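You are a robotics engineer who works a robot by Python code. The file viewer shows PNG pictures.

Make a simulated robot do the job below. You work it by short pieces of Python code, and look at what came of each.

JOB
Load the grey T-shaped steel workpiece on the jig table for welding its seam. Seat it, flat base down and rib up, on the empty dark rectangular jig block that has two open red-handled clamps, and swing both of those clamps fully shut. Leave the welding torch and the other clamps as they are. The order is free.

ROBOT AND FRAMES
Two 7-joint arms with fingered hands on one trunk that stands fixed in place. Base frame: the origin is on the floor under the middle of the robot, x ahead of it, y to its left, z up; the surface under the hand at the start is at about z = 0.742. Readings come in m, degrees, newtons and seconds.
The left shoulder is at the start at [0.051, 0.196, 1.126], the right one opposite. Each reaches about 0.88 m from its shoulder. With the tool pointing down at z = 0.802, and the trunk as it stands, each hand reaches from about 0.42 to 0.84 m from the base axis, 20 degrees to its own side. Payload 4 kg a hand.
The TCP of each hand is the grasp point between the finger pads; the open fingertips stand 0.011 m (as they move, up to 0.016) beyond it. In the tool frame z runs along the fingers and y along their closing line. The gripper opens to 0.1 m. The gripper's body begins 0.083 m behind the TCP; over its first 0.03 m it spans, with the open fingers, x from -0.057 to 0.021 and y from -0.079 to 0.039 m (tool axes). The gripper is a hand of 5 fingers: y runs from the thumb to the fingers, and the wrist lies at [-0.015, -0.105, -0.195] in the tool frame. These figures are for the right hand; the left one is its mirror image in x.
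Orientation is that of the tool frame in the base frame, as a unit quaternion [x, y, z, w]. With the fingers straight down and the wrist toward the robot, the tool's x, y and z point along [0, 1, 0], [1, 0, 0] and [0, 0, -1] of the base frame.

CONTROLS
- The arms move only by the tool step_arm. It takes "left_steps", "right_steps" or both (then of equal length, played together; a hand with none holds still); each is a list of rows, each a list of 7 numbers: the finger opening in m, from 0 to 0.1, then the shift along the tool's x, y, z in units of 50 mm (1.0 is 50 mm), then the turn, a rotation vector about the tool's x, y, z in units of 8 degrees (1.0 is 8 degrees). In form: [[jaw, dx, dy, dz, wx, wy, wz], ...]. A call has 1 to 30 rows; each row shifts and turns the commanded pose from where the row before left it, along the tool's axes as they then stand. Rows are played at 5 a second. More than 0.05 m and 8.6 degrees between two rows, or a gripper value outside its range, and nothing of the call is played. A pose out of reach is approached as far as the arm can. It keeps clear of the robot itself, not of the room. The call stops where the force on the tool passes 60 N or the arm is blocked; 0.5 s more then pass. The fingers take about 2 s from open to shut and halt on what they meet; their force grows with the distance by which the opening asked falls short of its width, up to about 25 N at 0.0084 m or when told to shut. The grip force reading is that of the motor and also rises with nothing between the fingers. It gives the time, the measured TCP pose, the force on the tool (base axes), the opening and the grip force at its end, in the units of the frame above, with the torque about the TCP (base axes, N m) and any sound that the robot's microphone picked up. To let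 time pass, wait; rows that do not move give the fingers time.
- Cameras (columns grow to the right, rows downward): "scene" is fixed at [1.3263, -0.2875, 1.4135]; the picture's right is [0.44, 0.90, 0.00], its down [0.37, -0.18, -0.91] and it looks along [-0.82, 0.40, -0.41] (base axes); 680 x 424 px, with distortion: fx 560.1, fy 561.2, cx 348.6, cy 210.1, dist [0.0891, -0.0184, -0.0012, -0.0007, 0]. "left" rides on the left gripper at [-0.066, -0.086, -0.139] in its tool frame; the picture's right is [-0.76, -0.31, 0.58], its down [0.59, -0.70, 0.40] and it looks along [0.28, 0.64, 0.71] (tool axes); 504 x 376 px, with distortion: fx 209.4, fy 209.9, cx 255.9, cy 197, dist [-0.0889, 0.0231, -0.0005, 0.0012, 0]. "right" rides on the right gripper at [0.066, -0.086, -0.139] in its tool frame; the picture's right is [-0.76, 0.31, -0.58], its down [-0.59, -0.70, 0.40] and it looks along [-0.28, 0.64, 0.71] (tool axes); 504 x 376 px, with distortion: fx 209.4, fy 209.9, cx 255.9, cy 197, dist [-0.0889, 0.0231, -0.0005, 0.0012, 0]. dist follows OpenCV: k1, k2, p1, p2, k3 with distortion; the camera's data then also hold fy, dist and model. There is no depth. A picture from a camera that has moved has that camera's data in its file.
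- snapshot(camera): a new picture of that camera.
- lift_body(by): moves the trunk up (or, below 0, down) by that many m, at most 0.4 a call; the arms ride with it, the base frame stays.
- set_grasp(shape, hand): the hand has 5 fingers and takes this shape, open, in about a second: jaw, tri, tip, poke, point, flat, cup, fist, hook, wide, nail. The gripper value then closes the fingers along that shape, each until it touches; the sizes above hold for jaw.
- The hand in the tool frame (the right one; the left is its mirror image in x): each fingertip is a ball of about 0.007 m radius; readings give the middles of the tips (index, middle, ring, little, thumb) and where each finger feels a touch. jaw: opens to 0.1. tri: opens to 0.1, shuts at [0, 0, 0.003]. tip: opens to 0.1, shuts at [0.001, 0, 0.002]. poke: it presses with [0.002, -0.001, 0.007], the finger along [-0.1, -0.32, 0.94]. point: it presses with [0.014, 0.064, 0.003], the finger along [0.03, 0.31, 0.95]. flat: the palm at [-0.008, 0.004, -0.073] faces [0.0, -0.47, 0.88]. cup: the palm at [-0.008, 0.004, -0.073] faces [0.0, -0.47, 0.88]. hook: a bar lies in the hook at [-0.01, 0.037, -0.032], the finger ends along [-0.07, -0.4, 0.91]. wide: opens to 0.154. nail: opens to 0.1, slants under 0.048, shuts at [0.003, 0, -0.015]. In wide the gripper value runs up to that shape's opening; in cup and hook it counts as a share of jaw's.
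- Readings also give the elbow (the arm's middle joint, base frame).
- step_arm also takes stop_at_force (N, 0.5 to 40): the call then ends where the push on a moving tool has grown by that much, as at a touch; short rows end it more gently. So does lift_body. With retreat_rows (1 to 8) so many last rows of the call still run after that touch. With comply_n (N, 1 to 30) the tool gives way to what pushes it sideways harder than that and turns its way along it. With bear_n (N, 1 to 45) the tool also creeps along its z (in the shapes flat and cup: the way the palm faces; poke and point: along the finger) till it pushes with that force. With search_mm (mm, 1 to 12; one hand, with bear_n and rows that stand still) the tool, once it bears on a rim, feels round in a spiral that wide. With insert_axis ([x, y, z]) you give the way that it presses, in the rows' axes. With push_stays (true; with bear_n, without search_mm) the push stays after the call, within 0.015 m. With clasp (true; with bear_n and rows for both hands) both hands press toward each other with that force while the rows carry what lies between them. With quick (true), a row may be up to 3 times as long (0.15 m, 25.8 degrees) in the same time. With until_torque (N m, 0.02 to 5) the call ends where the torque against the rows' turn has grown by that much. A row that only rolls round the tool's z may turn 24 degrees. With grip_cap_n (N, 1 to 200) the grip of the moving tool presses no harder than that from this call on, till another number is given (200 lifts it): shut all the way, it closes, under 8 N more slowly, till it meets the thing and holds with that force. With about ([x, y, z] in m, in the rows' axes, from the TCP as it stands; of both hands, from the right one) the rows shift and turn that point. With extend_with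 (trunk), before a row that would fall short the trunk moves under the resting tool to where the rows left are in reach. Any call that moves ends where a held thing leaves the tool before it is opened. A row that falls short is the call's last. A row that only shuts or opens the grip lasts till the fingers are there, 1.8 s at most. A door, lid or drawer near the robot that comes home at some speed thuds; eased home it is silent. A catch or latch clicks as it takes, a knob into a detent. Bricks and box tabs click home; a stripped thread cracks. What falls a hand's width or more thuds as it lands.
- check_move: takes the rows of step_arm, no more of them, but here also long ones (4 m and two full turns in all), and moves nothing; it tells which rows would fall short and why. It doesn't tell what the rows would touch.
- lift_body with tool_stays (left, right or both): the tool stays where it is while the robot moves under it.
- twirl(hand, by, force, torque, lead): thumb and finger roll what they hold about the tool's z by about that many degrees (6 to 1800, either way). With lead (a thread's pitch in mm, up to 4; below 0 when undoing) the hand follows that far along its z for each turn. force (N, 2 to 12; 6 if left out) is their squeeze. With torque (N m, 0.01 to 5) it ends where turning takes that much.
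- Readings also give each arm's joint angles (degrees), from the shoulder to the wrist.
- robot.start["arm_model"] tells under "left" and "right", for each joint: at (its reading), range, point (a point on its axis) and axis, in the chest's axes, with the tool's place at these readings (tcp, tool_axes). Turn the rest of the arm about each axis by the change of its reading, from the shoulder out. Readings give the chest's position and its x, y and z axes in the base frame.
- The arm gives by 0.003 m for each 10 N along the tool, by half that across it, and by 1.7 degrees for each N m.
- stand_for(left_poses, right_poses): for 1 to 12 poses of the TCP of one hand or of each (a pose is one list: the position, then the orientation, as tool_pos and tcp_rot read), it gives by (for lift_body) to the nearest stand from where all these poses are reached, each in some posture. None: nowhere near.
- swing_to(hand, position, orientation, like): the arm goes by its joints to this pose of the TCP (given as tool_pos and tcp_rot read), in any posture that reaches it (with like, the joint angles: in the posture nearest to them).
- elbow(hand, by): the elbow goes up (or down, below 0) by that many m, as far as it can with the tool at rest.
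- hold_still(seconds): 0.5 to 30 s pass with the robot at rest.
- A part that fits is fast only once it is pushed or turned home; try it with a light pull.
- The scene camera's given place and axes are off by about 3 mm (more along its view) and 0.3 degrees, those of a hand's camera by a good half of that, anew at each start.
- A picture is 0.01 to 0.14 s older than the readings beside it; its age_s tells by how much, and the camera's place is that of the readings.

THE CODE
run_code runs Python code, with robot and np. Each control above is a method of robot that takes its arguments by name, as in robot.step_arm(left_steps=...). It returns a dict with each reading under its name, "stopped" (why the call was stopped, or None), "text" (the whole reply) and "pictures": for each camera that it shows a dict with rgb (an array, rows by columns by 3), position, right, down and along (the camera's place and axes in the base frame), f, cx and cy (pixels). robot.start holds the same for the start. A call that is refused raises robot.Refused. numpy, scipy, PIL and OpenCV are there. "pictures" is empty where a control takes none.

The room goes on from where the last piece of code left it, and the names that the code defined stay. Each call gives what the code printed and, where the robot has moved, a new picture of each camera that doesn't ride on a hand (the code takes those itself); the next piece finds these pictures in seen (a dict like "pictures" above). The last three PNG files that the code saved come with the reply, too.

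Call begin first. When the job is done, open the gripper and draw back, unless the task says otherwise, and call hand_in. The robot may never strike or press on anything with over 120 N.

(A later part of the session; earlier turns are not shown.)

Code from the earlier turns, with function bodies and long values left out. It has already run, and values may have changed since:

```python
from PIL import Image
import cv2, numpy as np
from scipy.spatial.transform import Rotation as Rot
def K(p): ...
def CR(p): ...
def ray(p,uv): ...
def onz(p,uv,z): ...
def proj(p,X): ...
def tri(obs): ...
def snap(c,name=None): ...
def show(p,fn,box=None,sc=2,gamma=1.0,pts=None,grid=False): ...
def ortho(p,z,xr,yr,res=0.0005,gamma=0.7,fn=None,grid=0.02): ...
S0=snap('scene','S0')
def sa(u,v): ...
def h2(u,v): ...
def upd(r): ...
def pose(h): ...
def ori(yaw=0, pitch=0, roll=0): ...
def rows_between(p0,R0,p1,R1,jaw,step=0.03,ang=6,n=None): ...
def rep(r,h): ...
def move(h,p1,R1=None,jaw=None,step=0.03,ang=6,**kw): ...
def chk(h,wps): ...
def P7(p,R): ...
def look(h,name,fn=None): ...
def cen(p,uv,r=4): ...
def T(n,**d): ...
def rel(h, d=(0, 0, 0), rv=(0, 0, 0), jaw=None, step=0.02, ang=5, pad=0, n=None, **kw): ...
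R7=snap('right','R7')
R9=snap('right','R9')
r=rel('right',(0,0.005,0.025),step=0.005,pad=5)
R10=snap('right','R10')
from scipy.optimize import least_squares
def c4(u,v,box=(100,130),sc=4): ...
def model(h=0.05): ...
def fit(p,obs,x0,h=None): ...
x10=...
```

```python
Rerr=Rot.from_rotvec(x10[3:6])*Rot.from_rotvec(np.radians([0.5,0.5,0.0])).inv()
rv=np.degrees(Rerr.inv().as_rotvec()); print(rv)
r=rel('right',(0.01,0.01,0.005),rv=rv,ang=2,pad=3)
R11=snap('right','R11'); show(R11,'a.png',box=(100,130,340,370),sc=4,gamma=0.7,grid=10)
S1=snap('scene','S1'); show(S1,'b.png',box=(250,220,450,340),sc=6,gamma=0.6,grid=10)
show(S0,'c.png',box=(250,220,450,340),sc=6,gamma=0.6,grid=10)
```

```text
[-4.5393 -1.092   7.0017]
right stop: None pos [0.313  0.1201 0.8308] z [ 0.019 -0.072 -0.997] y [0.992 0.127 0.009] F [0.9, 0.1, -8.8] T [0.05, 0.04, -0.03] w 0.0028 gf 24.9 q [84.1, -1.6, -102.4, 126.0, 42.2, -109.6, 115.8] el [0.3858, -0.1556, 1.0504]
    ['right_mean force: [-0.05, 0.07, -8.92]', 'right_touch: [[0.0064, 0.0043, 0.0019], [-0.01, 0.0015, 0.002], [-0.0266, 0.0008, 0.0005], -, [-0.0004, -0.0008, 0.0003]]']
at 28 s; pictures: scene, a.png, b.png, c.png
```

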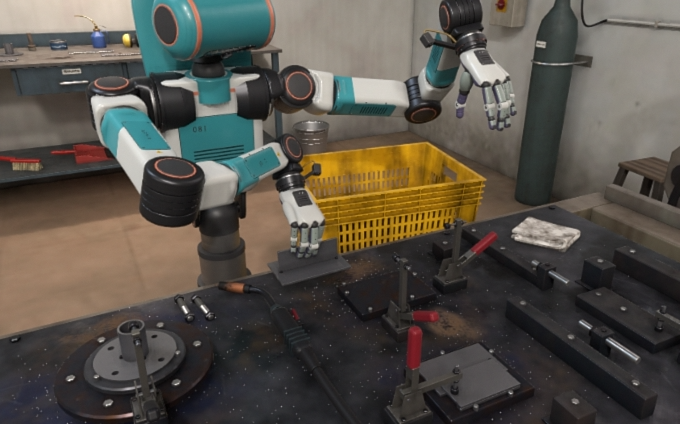

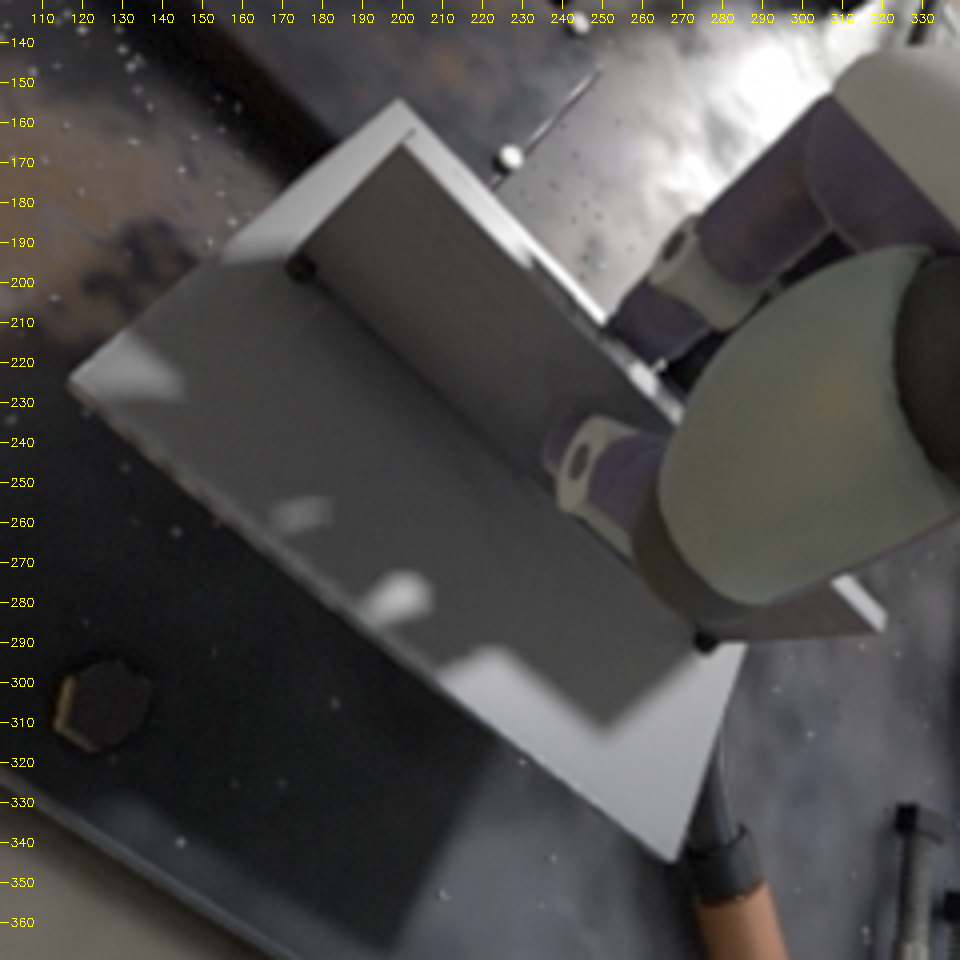

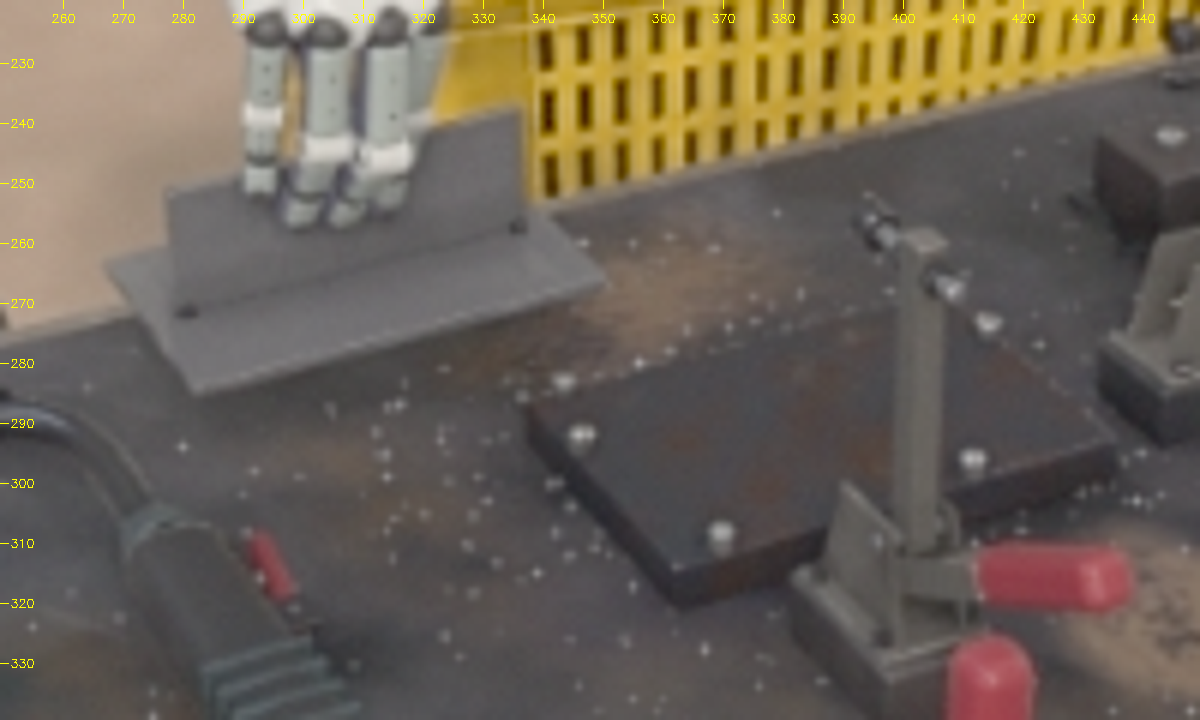

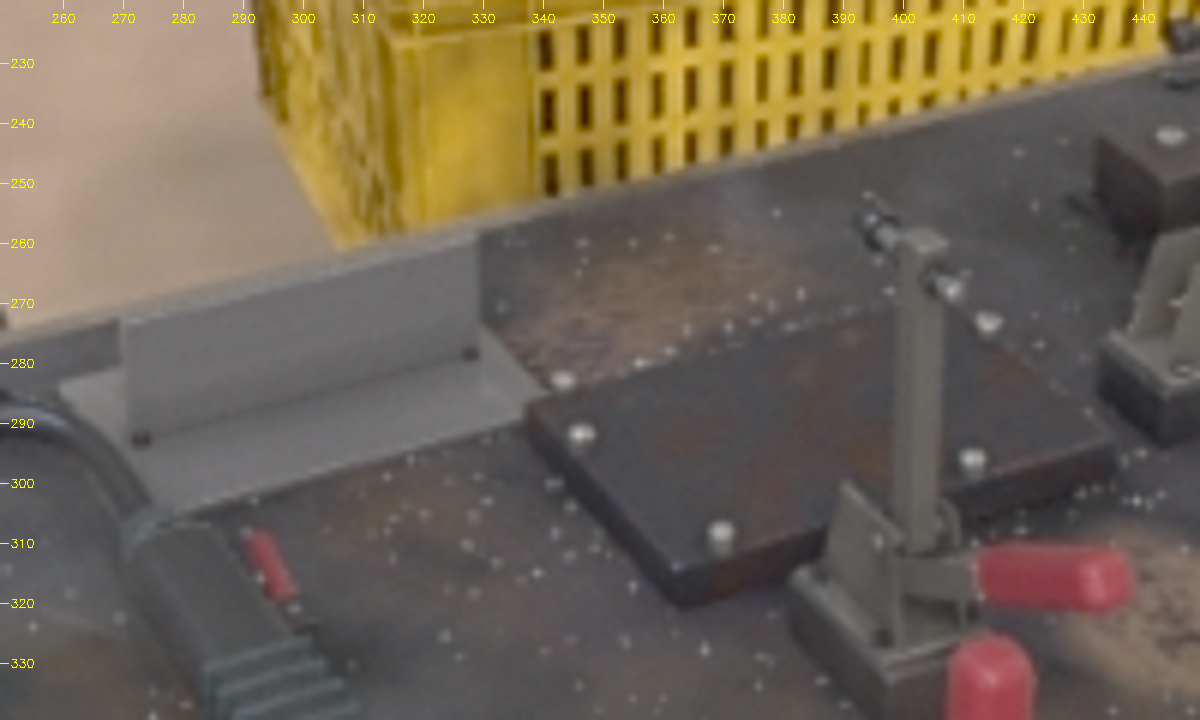

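```python
OBS=dict(fL=c4(399,98),nL=c4(69,377),nR=c4(674,863),rL=c4(402,144),rR=c4(883,631),tL=c4(301,269),tR=c4(706,640))
x11=fit(R11,OBS,(0.307,0.1,0.79))
seat=np.array([0.427,0.2523])
d=np.r_[seat-x11[:2],0.0]
r=rel('right',d,step=0.012,pad=3)
r=rel('right',(0,0,-0.015),step=0.005,pad=3,stop_at_force=4)
R12=snap('right','R12'); show(R12,'a.png',box=(100,130,340,370),sc=4,gamma=0.7,grid=10)
S2=snap('scene','S2'); show(S2,'b.png',box=(300,230,460,340),sc=7,gamma=0.6,grid=10)
x12=fit(R12,OBS,(0.427,0.25,0.79))
```

```text
c [0.313  0.12   0.8023] rot [ 0.78  0.86 -0.03] h 0.0503 res [-0.4  0.2  0.   0.6  0.1  0.  -0.2 -0.6 -0.3  0.4  0.9 -0.4 -0.2 -0.1]
right stop: None pos [0.4283 0.2549 0.8312] z [ 0.019 -0.072 -0.997] y [0.992 0.127 0.009] F [-0.4, -0.2, -8.0] T [0.0, -0.02, -0.02] w 0.0011 gf 24.9 q [80.1, -15.5, -93.7, 86.4, 37.4, -96.2, 91.7] el [0.3612, -0.0727, 1.0351]
    ['right_mean force: [0.04, -0.04, -8.79]', 'right_touch: [[0.0085, 0.0034, 0.0018], [-0.0102, 0.001, 0.0019], [-0.0273, 0.0007, 0.0003], [-0.0423, -0.001, -0.0122], [-0.0003, -0.0012, 0.0009]]']
right stop: None pos [0.429  0.2537 0.8166] z [ 0.024 -0.072 -0.997] y [0.992 0.126 0.015] F [0.2, -0.3, -9.1] T [0.0, 0.01, 0.0] w 0.0011 gf 25.1 q [76.6, -15.3, -93.1, 85.8, 33.5, -96.7, 90.2] el [0.3553, -0.0758, 1.0157]
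    ['right_mean force: [-0.15, -0.23, -8.94]', 'right_touch: [[0.0079, 0.0035, 0.0028], [-0.0094, 0.0016, 0.0019], [-0.0263, 0.0003, 0.0001], [-0.0421, -0.0003, -0.0117], [-0.0003, -0.0016, 0.0012]]']
c [0.4272 0.253  0.7879] rot [ 0.61  0.48 -0.02] h 0.0503 res [-0.4  0.2  0.   0.6  0.1  0.  -0.2 -0.6 -0.3  0.4  0.9 -0.4 -0.2 -0.1]
at 34 s; pictures: scene, a.png, b.png
```

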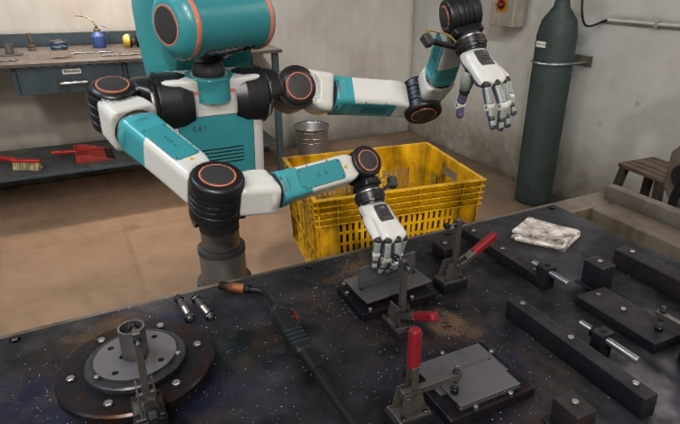

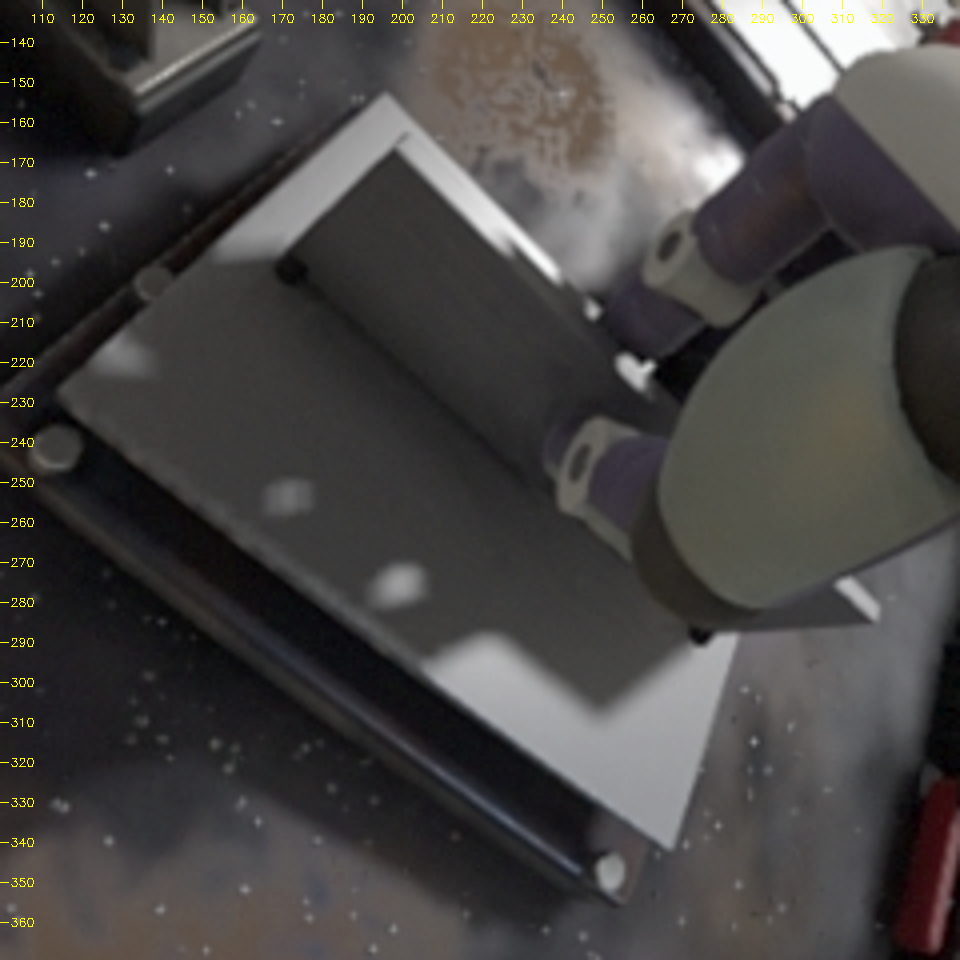

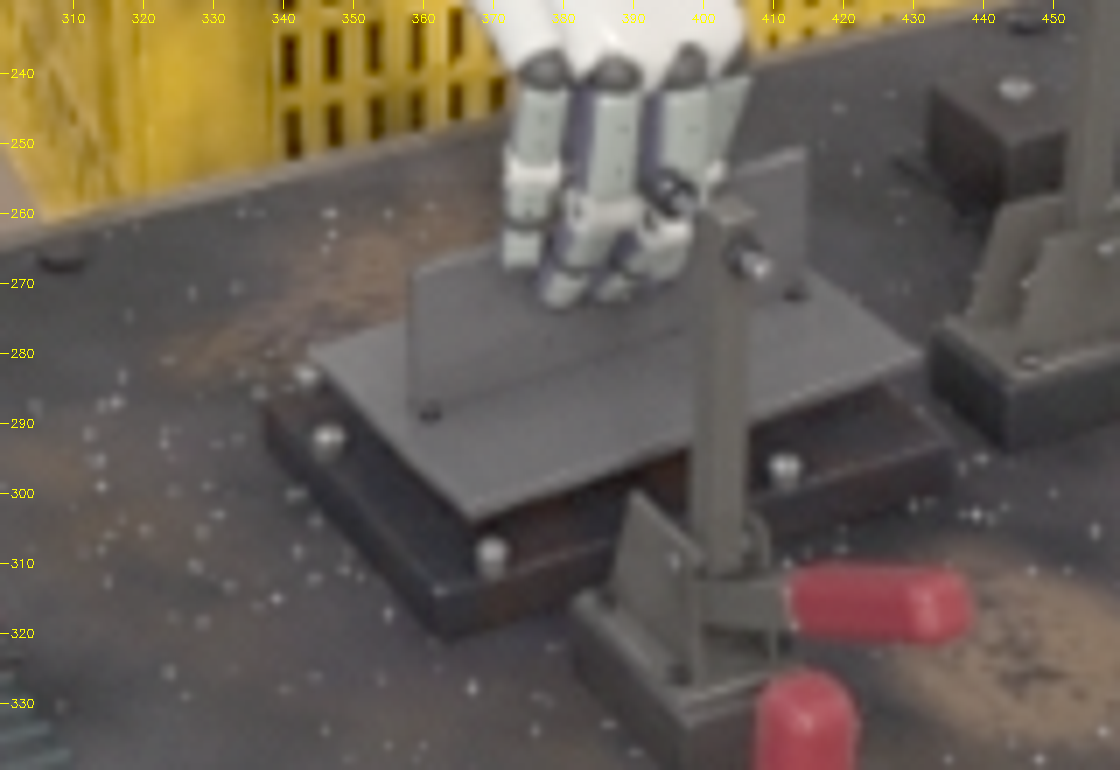

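```python
ZP=0.7715
PINM=dict(farR=(0.4825,0.1823,ZP),farL=(0.4825,0.2823,ZP),endR=(0.407,0.1668,ZP),endL=(0.407,0.3378,ZP),nearR=(0.3715,0.1773,ZP),nearL=(0.3715,0.3273,ZP))
MM=model(0.05); MM.update(rfL=(0.0025,0.07,0.05),rfR=(0.0025,-0.07,0.05),tfL=(0.003,0.066,0.001),tfR=(0.003,-0.066,0.001))
def adj(p,x):
    q=dict(p);R=Rot.from_rotvec(x[3:6]);q['position']=p['position']+x[:3]
    for k in('right','down','along'): q[k]=R.apply(p[k])
    return q
def jfit(views,x0=(0.427,0.252,0.785)):
    def f(x):
        R=Rot.from_rotvec(x[3:6]);res=[]
        for i,(p,obs) in enumerate(views):
            c=x[6+6*i:12+6*i];q=adj(p,c)
            for k,uv in obs.items():
                X=PINM[k] if k in PINM else R.apply(MM[k])+x[:3]
                res+=list((proj(q,X)[0]-uv)/0.4)
            res+=list(c[:3]/0.003)+list(c[3:]/0.006)
        return np.array(res)
    s=least_squares(f,np.r_[x0,np.zeros(3+6*len(views))],x_scale=([.001]*3+[.01]*3)*(1+len(views)))
    sd=np.sqrt(np.diag(np.linalg.inv(s.jac.T@s.jac)))
    print('c',s.x[:3],'+-',sd[:3],'rot',np.degrees(s.x[3:6]).round(2),'+-',np.degrees(sd[3:6]).round(2),'\nres',s.fun.round(1)); return s.x
def c7(u,v): return c4(u,v,(300,230),7)
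oh=dict(fL=c4(386,92),nL=c4(56,388),nR=c4(672,851),rL=c4(397,148),rR=c4(878,621),tL=c4(291,270),tR=c4(700,636),endL=c4(153,283),nearL=c4(56,447),nearR=c4(609,871))
SP=dict(nearR=c7(306,374),endR=c7(328,436),farR=c7(492,549),farL=c7(785,465),endL=c4(989,322,(250,220),6))
os_=dict(nR=c7(307,350),fR=c7(468,513),fL=c7(925,352),rfR=c7(413,270),rfL=c7(805,149),tfR=c7(430,413),tfL=c7(795,294),**SP)
xa=jfit([(R12,oh)]); xb=jfit([(S2,os_)]); x=jfit([(R12,oh),(S2,os_)])
```

```text
c [0.4264 0.2543 0.7869] +- [0.0003 0.0003 0.0007] rot [1.98 0.95 1.85] +- [0.35 0.43 0.2 ] 
res [-1.2  0.5  0.7  1.7  0.7  1.5 -0.5 -1.9 -1.5  2.   2.  -1.  -0.3 -2.8  0.5  0.5 -0.5 -0.3  0.1 -0.1  0.   0.  -0.4 -0.1  0.1 -0.1]
c [0.4334 0.2505 0.7932] +- [0.0051 0.0031 0.0035] rot [ 2.05 -0.08  2.19] +- [0.48 0.68 0.55] 
res [-1.1 -0.1  0.4 -1.8 -0.5 -0.2 -0.1  1.7  1.2  0.5 -0.2  0.5  0.4 -0.5  0.7 -0.4  0.1 -0.1 -0.2 -0.2 -0.4 -0.2 -0.1  0.7 -0.5  0.4  0.4  0.5  1.4
 -0.7]
c [0.4262 0.2545 0.7879] +- [0.0003 0.0002 0.0004] rot [2.15 0.53 1.98] +- [0.24 0.34 0.16] 
res [-1.1 -0.1  0.4  1.8  0.6  1.4 -0.5 -1.9 -1.3  2.3  2.  -1.2 -0.2 -3.   0.6  1.2 -0.1 -0.3 -0.5 -0.3 -0.3 -0.1 -0.2  0.2 -0.7  0.1 -0.5 -0.6  0.2
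 -1.5 -1.4  0.2  0.1  2.2  0.8  1.1 -0.1  0.4 -0.  -0.5  0.7 -0.6  0.2 -0.2  0.  -0.4 -0.  -0.6  0.2  0.2 -0.9  0.8 -0.   0.3  1.5 -0.8]
at 34 s; pictures: none, as the robot has not moved
```

```python
r=rel('right',(0.0006,-0.0012,-0.006),rv=(-1.9,-0.4,-2.0),n=4,pad=4,stop_at_force=4)
R13=snap('right','R13'); show(R13,'a.png',box=(100,130,340,370),sc=4,gamma=0.7,grid=10)
S3=snap('scene','S3'); show(S3,'b.png',box=(300,230,460,340),sc=7,gamma=0.6,grid=10)
```

```text
right stop: None pos [0.4288 0.2528 0.8108] z [ 0.025 -0.103 -0.994] y [0.996 0.093 0.015] F [1.1, -0.6, -8.3] T [0.04, -0.01, 0.0] w 0.0044 gf 24.9 q [76.1, -16.7, -93.6, 83.5, 33.4, -98.3, 90.7] el [0.3532, -0.067, 1.0122]
    ['right_mean force: [0.14, 0.05, -9.02]', 'right_touch: [[0.0066, 0.0054, 0.0019], [-0.0097, 0.0018, 0.0029], [-0.0263, -0.0005, -0.0004], [-0.0412, -0.0018, -0.0131], [0.0004, -0.0012, 0.0007]]']
at 36 s; pictures: scene, a.png, b.png
```

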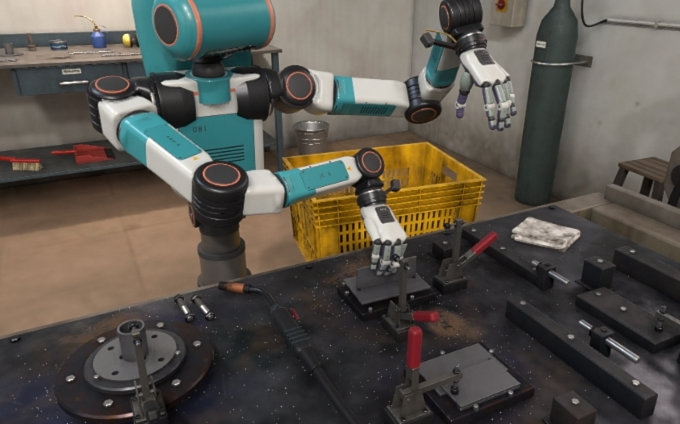

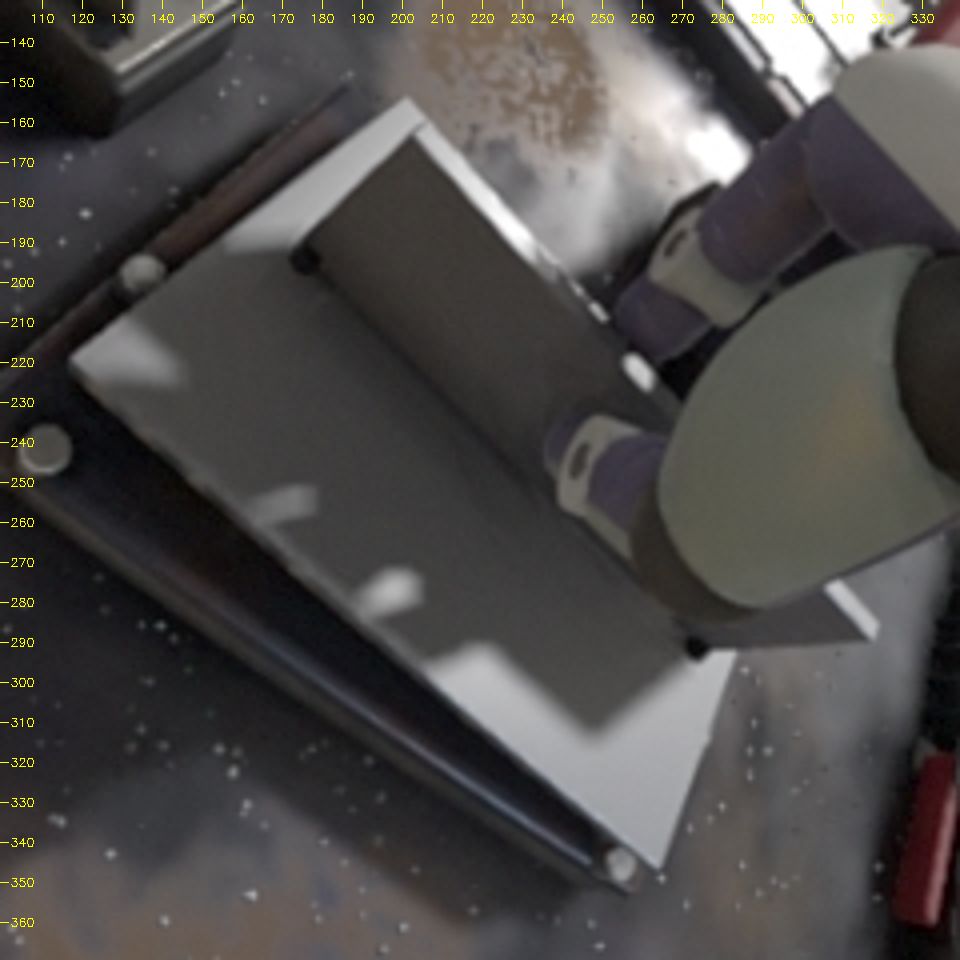

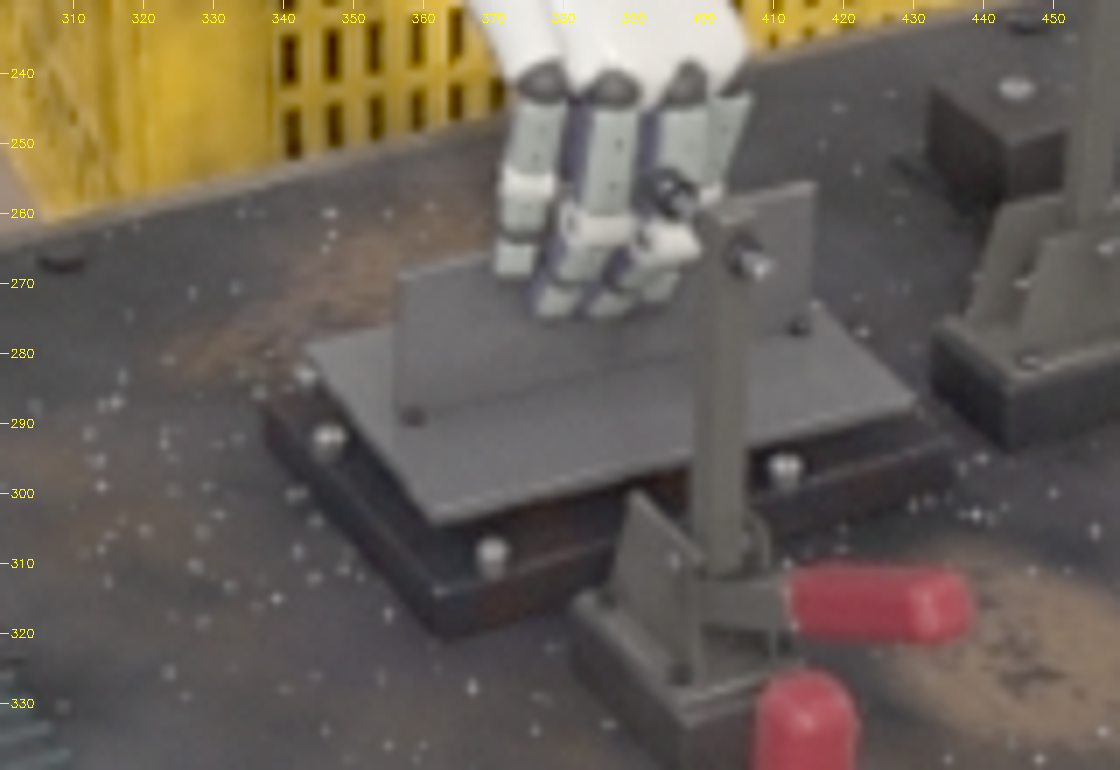

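```python
tiles=[]
for i in range(4):
    r=upd(robot.hold_still(seconds=1.0)); print(r['right_grip_width'],r['right_touch'],r['right_mean force'])
    q=snap('right'); show(q,'t.png',box=(100,130,340,370),sc=2,gamma=0.7); tiles.append(np.array(Image.open('t.png')))
Image.fromarray(np.vstack([np.hstack(tiles[:2]),np.hstack(tiles[2:])])).save('c.png')
R14=q;show(R14,'a.png',box=(100,130,340,370),sc=4,gamma=0.7,grid=10)
S4=snap('scene','S4'); show(S4,'b.png',box=(300,230,460,340),sc=7,gamma=0.6,grid=10)
```

```text
0.0045 [[0.0059, 0.0052, 0.0019], [-0.0105, 0.002, 0.0013], [-0.0255, -0.0005, -0.0004], None, [-0.0001, -0.001, 0.0008]] [0.2, -0.06, -8.71]
0.0045 [[0.0063, 0.0045, 0.0015], [-0.0102, 0.0021, 0.0015], [-0.0257, 0.0006, 0.0], None, [-0.0002, -0.001, 0.0008]] [-0.27, 0.15, -8.85]
0.0045 [[0.0067, 0.0052, 0.0029], [-0.0096, 0.0023, 0.0018], [-0.026, 0.0005, 0.0003], None, [-0.0001, -0.0005, 0.0009]] [0.15, -0.02, -9.06]
0.0045 [[0.0055, 0.0053, 0.0022], [-0.0101, 0.0019, 0.0019], [-0.0266, -0.0002, -0.0003], None, [-0.0008, -0.0015, 0.0008]] [0.2, -0.18, -8.68]
at 40 s; pictures: scene, c.png, a.png, b.png
```

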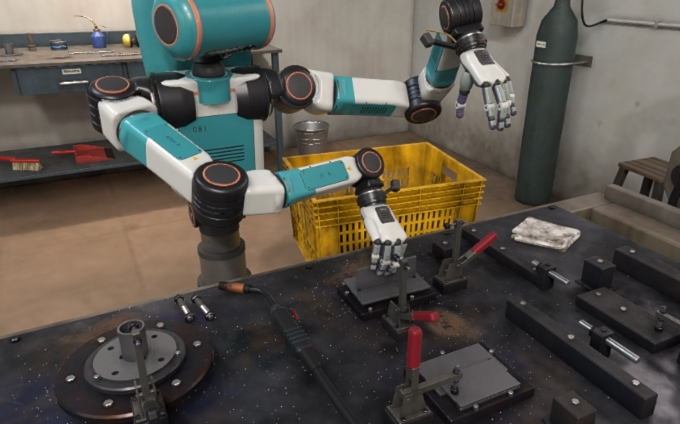

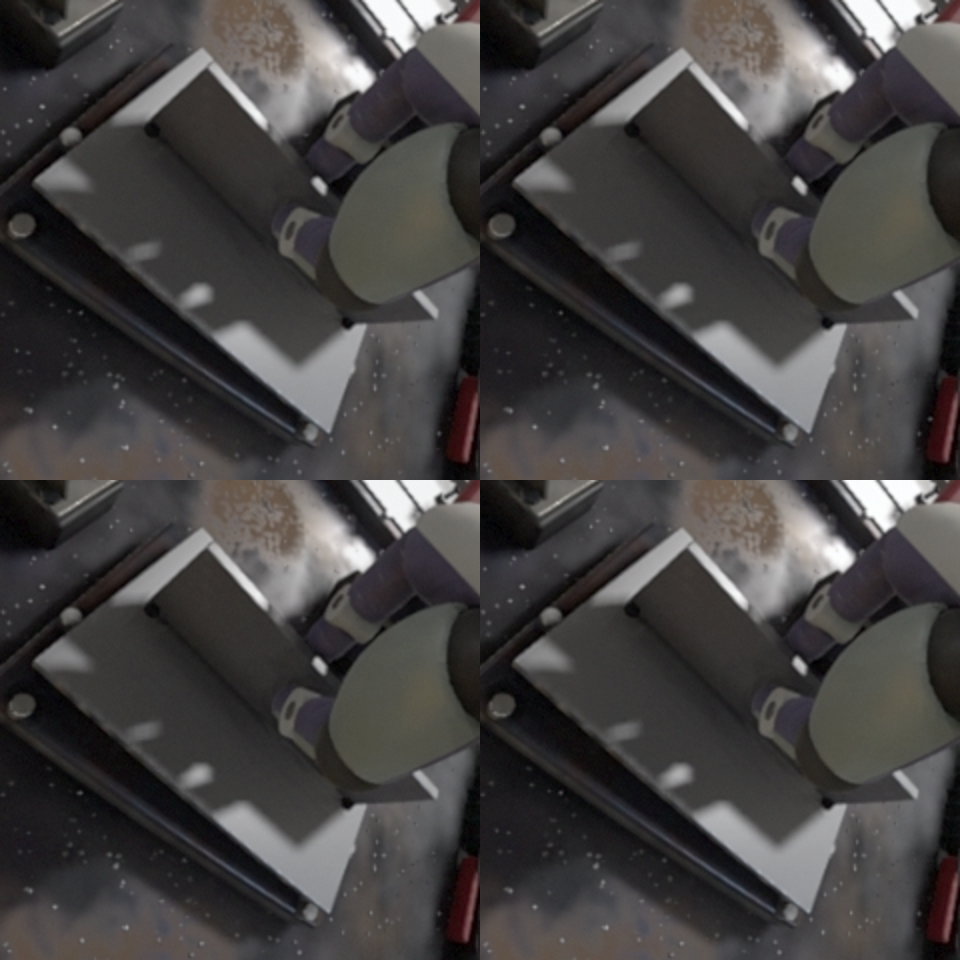

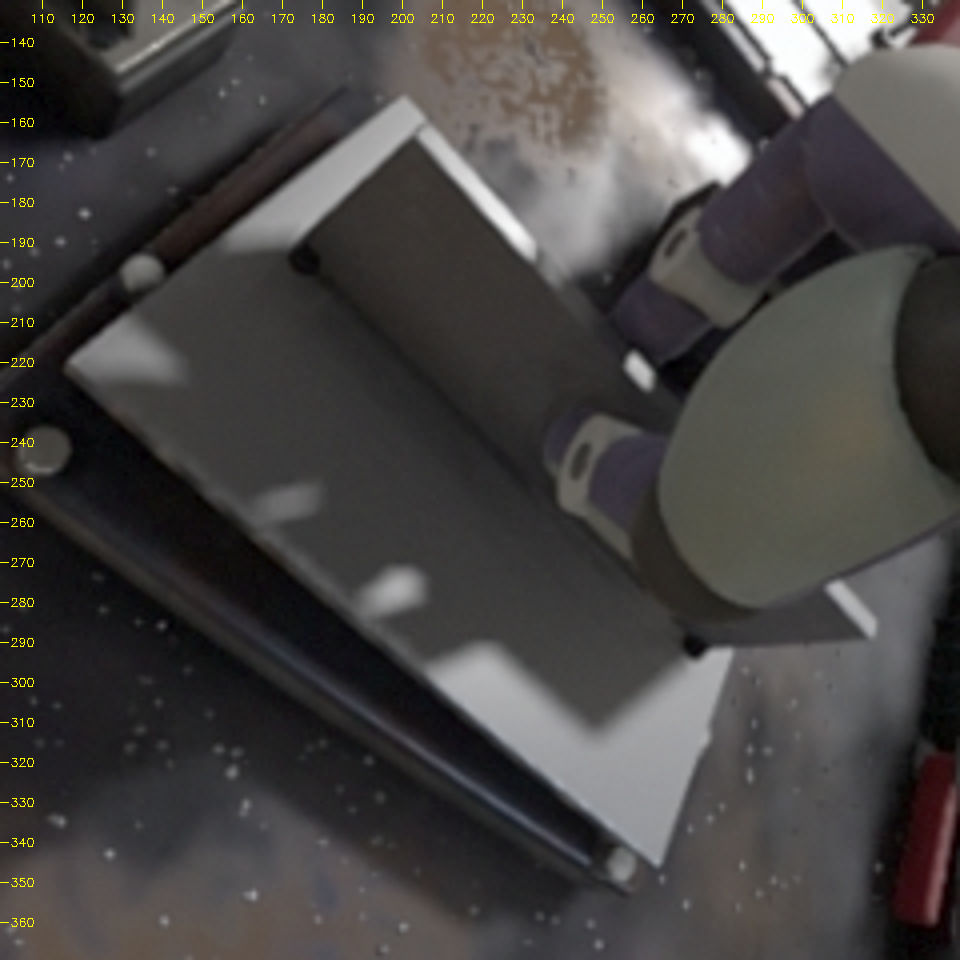

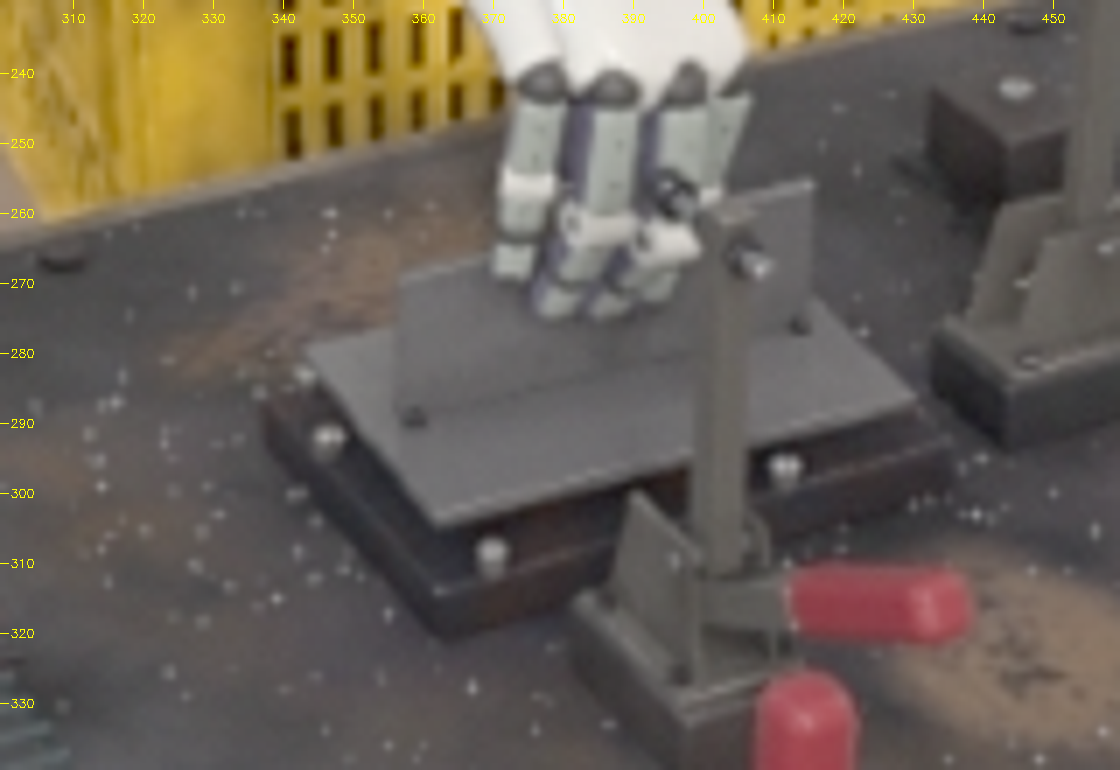

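```python
oh=dict(fL=c4(406,95),nL=c4(66,364),nR=c4(662,867),rL=c4(412,138),rR=c4(874,639),tL=c4(304,260),tR=c4(695,646),endL=c4(142,274),nearL=c4(44,450),nearR=c4(622,864))
os_=dict(nR=c7(303,349),fR=c7(436,523),fL=c7(920,398),rfR=c7(401,275),rfL=c7(814,181),tfR=c7(413,417),tfL=c7(800,326),**SP)
x=jfit([(R14,oh),(S4,os_)])
def corr(x,dz=0):
    p0,_=pose('right'); Rc=Rot.from_rotvec(x[3:6]-np.radians([0.3,0.3,0])).inv()
    c=p0+Rc.apply(x[:3]-p0)
    return np.r_[seat-c[:2],dz],np.degrees(Rc.as_rotvec())
d,rv=corr(x,-0.001);print(d,rv)
r=rel('right',d,rv=rv,n=5,pad=3,stop_at_force=4)
R15=snap('right','R15'); show(R15,'a.png',box=(100,130,340,370),sc=4,gamma=0.7,grid=10)
S5=snap('scene','S5'); show(S5,'b.png',box=(300,230,460,340),sc=7,gamma=0.6,grid=10)
```

```text
c [0.427  0.2517 0.7817] +- [0.0003 0.0002 0.0004] rot [ 0.58  0.66 -3.04] +- [0.25 0.35 0.16] 
res [-2.1 -0.7  0.6  0.8 -0.6  0.9 -0.2 -1.5 -0.1  1.1  1.5 -0.4  0.6 -1.   0.4  1.1  0.2  0.  -0.8 -0.4  0.  -0.2 -0.1  0.1 -0.5  0.3 -0.4 -0.3  0.2
 -2.4 -1.6 -1.1 -0.1  2.4  0.5  1.9  0.2  1.4 -0.7  0.4  0.8 -0.9  0.2 -0.5  0.1 -0.5  0.3 -0.6  0.5  0.2 -1.4  1.  -0.2  0.4  1.3 -0.7]
[-0.0003  0.0008 -0.001 ] [-0.2831 -0.3605  3.0376]
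right stop: None pos [0.4288 0.2532 0.8098] z [ 0.04  -0.112 -0.993] y [0.989 0.143 0.024] F [0.0, -0.5, -9.4] T [0.03, 0.01, -0.01] w 0.0045 gf 24.8 q [76.4, -16.2, -94.3, 84.4, 33.0, -96.8, 88.8] el [0.3549, -0.0704, 1.0178]
    ['right_mean force: [0.17, 0.0, -9.09]', 'right_touch: [[0.0059, 0.0046, 0.0017], [-0.0098, 0.0022, 0.0018], [-0.0259, 0.0001, 0.0003], -, [0.0004, -0.0016, 0.0007]]']
at 42 s; pictures: scene, a.png, b.png
```

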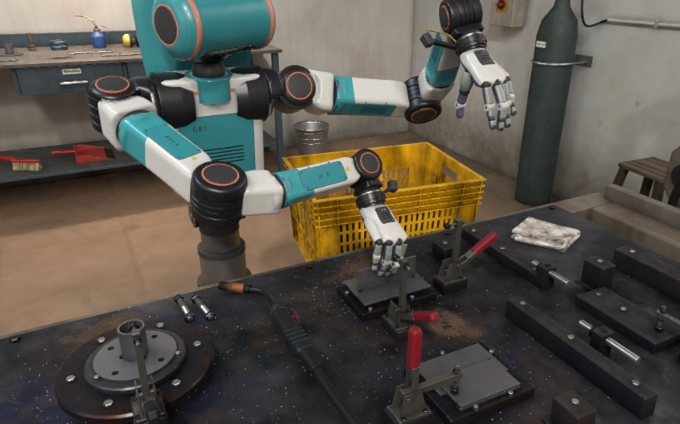

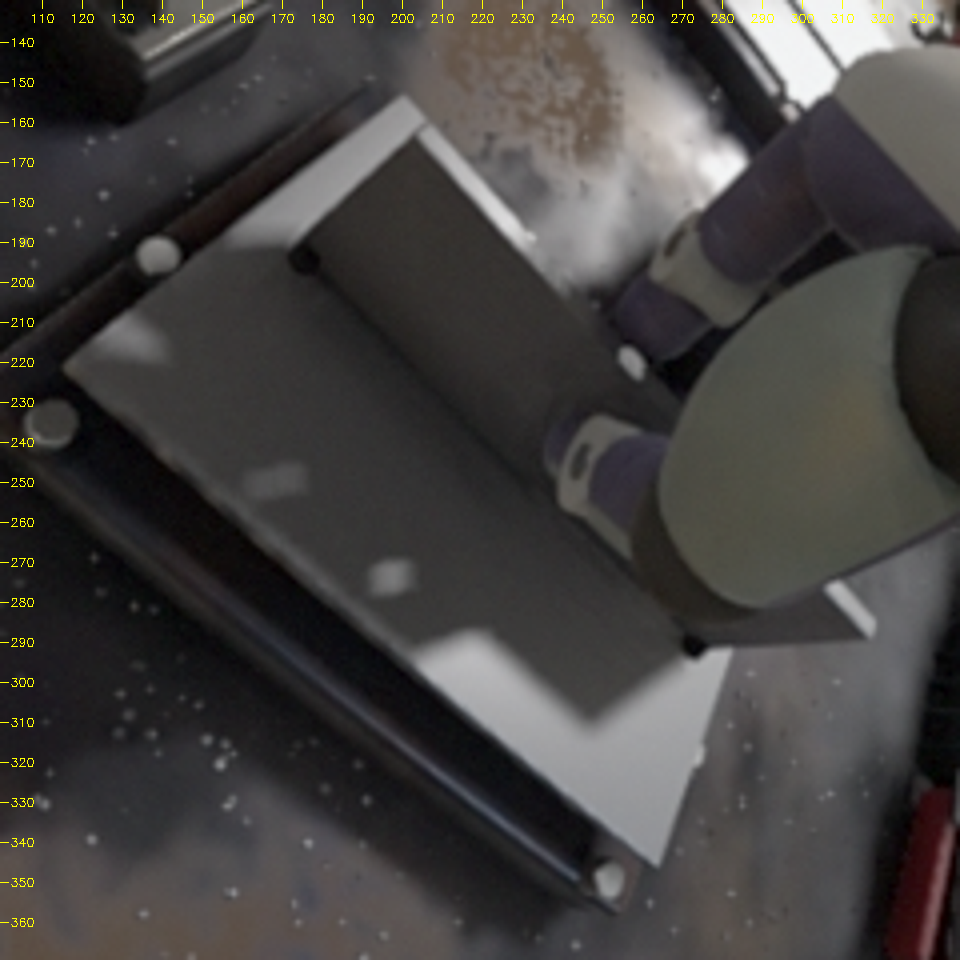

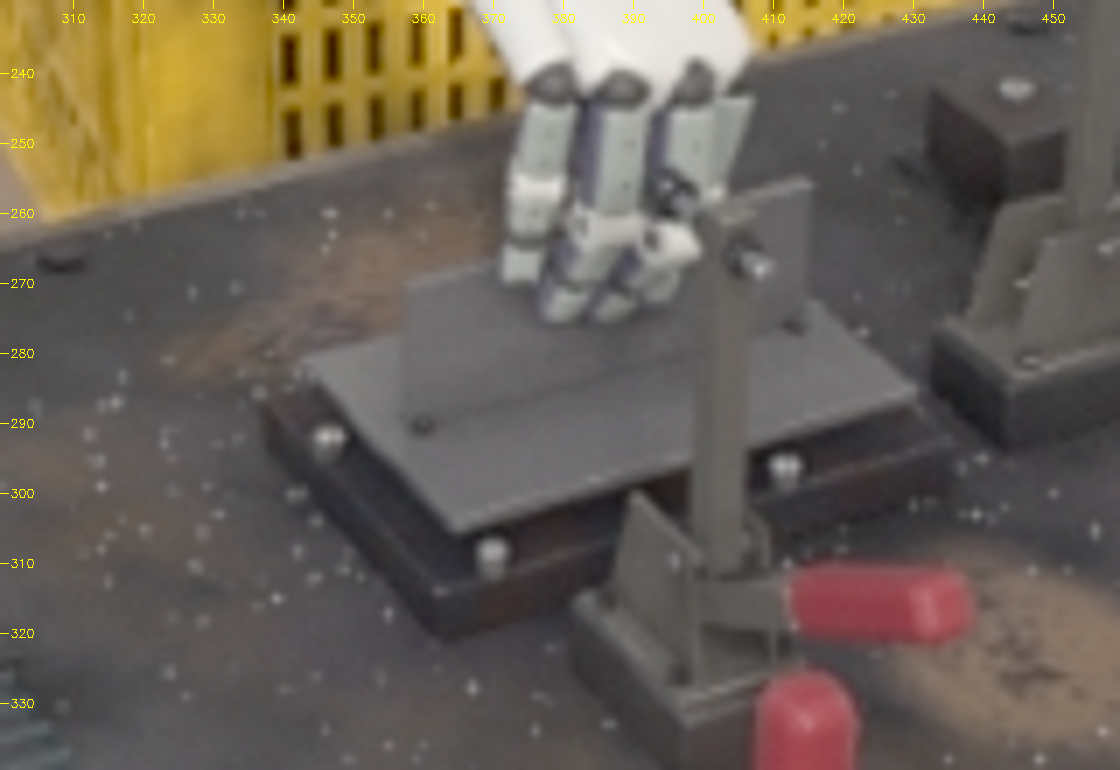

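```python
oh=dict(fL=c4(405,94),nL=c4(64,364),nR=c4(660,867),rL=c4(412,138),rR=c4(873,639),tL=c4(304,259),tR=c4(694,646),endL=c4(159,255),nearL=c4(52,423),nearR=c4(609,879))
os_=dict(nR=c7(300,360),fR=c7(456,528),fL=c7(922,391),rfR=c7(407,285),rfL=c7(811,180),tfR=c7(422,426),tfL=c7(794,326),**SP)
x=jfit([(R15,oh),(S5,os_)])
d,rv=corr(x);print(d,rv)
if np.abs(d).max()<0.0012 and abs(rv[2])<0.6:
    r=rel('right',(d[0],d[1],-0.018),n=12,stop_at_force=5)
    r=upd(robot.hold_still(seconds=0.6)); print(r['right_mean force'],r['right_wrist_torque'],r['right_touch'])
    R16=snap('right','R16'); show(R16,'a.png',box=(100,130,340,370),sc=4,gamma=0.7,grid=10)
    S6=snap('scene','S6'); show(S6,'b.png',box=(300,230,460,340),sc=7,gamma=0.6,grid=10)
```

```text
c [0.4272 0.2525 0.7805] +- [0.0003 0.0002 0.0004] rot [0.26 0.3  0.07] +- [0.24 0.35 0.16] 
res [-1.9 -0.8  1.   0.8 -0.4  0.7 -0.1 -1.4 -0.3  1.3  0.9 -0.   0.4 -1.1  0.1  1.2  0.1 -0.4 -0.3 -0.2 -0.1 -0.3 -0.3 -0.1 -0.1  0.5  0.7 -0.1 -0.7
 -1.8 -1.8 -0.7  0.8  1.5  0.   1.5 -0.2  1.   0.1 -0.2  0.7 -0.6  0.1 -0.2  0.  -0.3  0.1 -0.5  0.3  0.3 -1.4  0.9 -0.1  0.4  1.4 -0.8]
[-0.0001 -0.0002  0.    ] [ 0.0358  0.0016 -0.0749]
right stop: stopped in row 10 (right hand): the force on the tool changed by as much as was asked; the commanded pose now lies on the row's line, as far along as the tool got pos [0.4278 0.2544 0.7991] z [ 0.04  -0.112 -0.993] y [0.989 0.143 0.024] F [0.0, 0.2, -5.5] T [-0.02, -0.01, 0.03] w 0.0066 gf 25.1 q [73.8, -16.2, -93.8, 83.7, 30.3, -96.8, 87.6] el [0.3487, -0.0709, 1.0036]
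    ['right_touch: [[0.0072, 0.0051, 0.0019], [-0.0102, 0.0036, 0.0022], [-0.0273, 0.0007, -0.0001], [-0.0412, -0.0011, -0.0135], [0.0004, -0.0006, 0.0014]]']
[-0.39, 0.69, -6.58] [-0.01, 0.04, -0.06] [[0.008, 0.0046, 0.0026], [-0.0099, 0.0026, 0.0021], [-0.0269, 0.0002, -0.0006], [-0.0404, -0.001, -0.013], [-0.0002, -0.0012, 0.0013]]
at 45 s; pictures: scene, a.png, b.png
```

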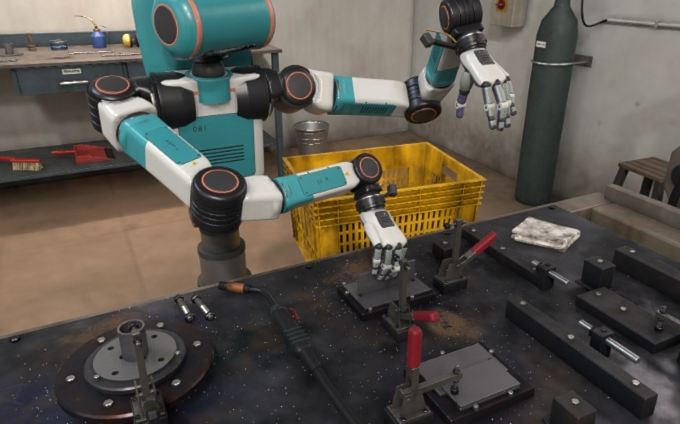

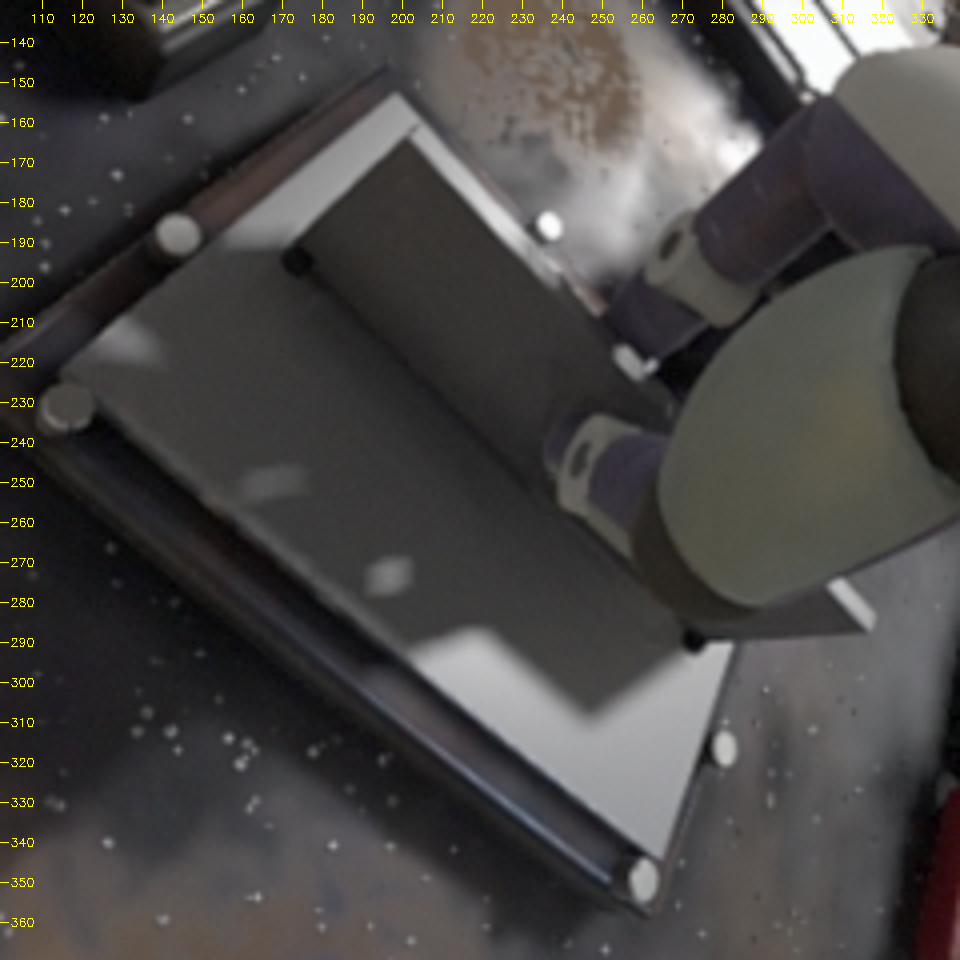

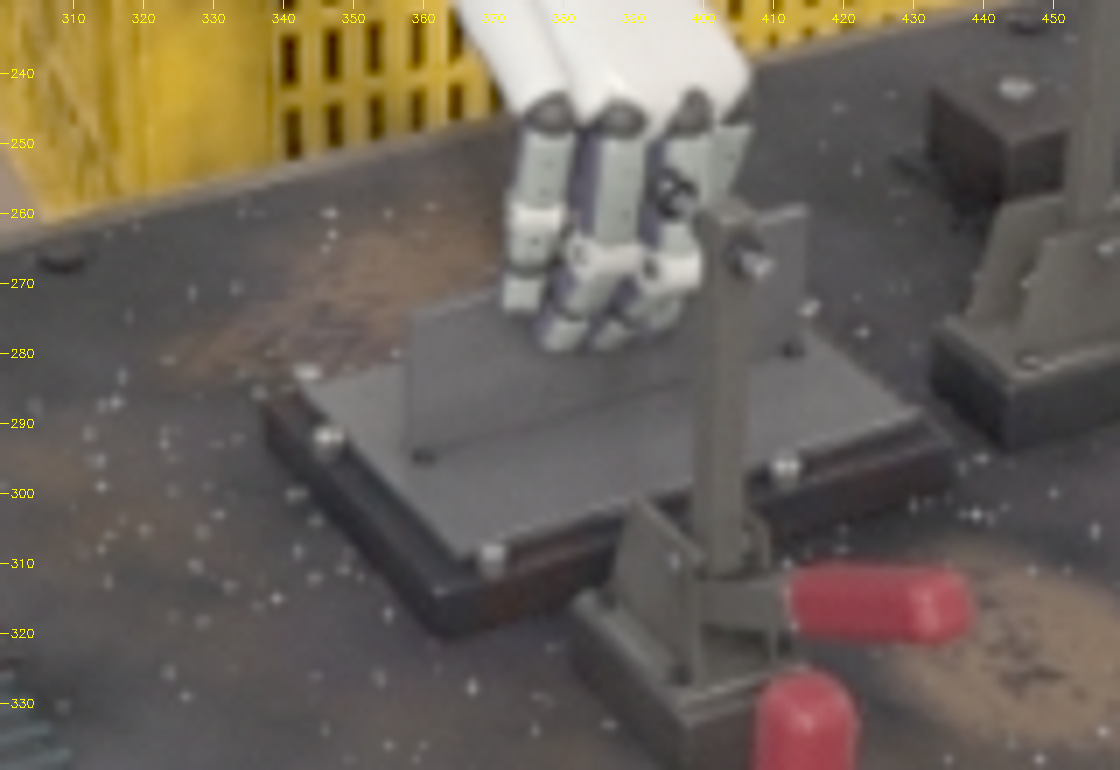

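```python
r=rel('right',(0,0,-0.003),n=3,pad=3)
R17=snap('right','R17'); show(R17,'a.png',box=(100,130,340,370),sc=4,gamma=0.7,grid=10)
S7=snap('scene','S7'); show(S7,'b.png',box=(300,230,460,340),sc=7,gamma=0.6,grid=10)
```

```text
right stop: None pos [0.4278 0.2543 0.7986] z [ 0.039 -0.113 -0.993] y [0.99  0.143 0.023] F [-0.7, -1.1, -2.7] T [-0.02, 0.03, -0.03] w 0.0018 gf 24.9 q [73.8, -16.2, -93.8, 83.5, 30.2, -96.8, 87.6] el [0.348, -0.0708, 1.0046]
    ['right_mean force: [-1.03, -0.73, -2.51]', 'right_touch: [[0.0081, 0.0054, 0.0019], [-0.0099, 0.0024, 0.0022], [-0.0277, 0.0009, 0.0002], [-0.0415, -0.0007, -0.0129], [0.0, -0.0007, 0.001]]']
at 46 s; pictures: scene, a.png, b.png
```

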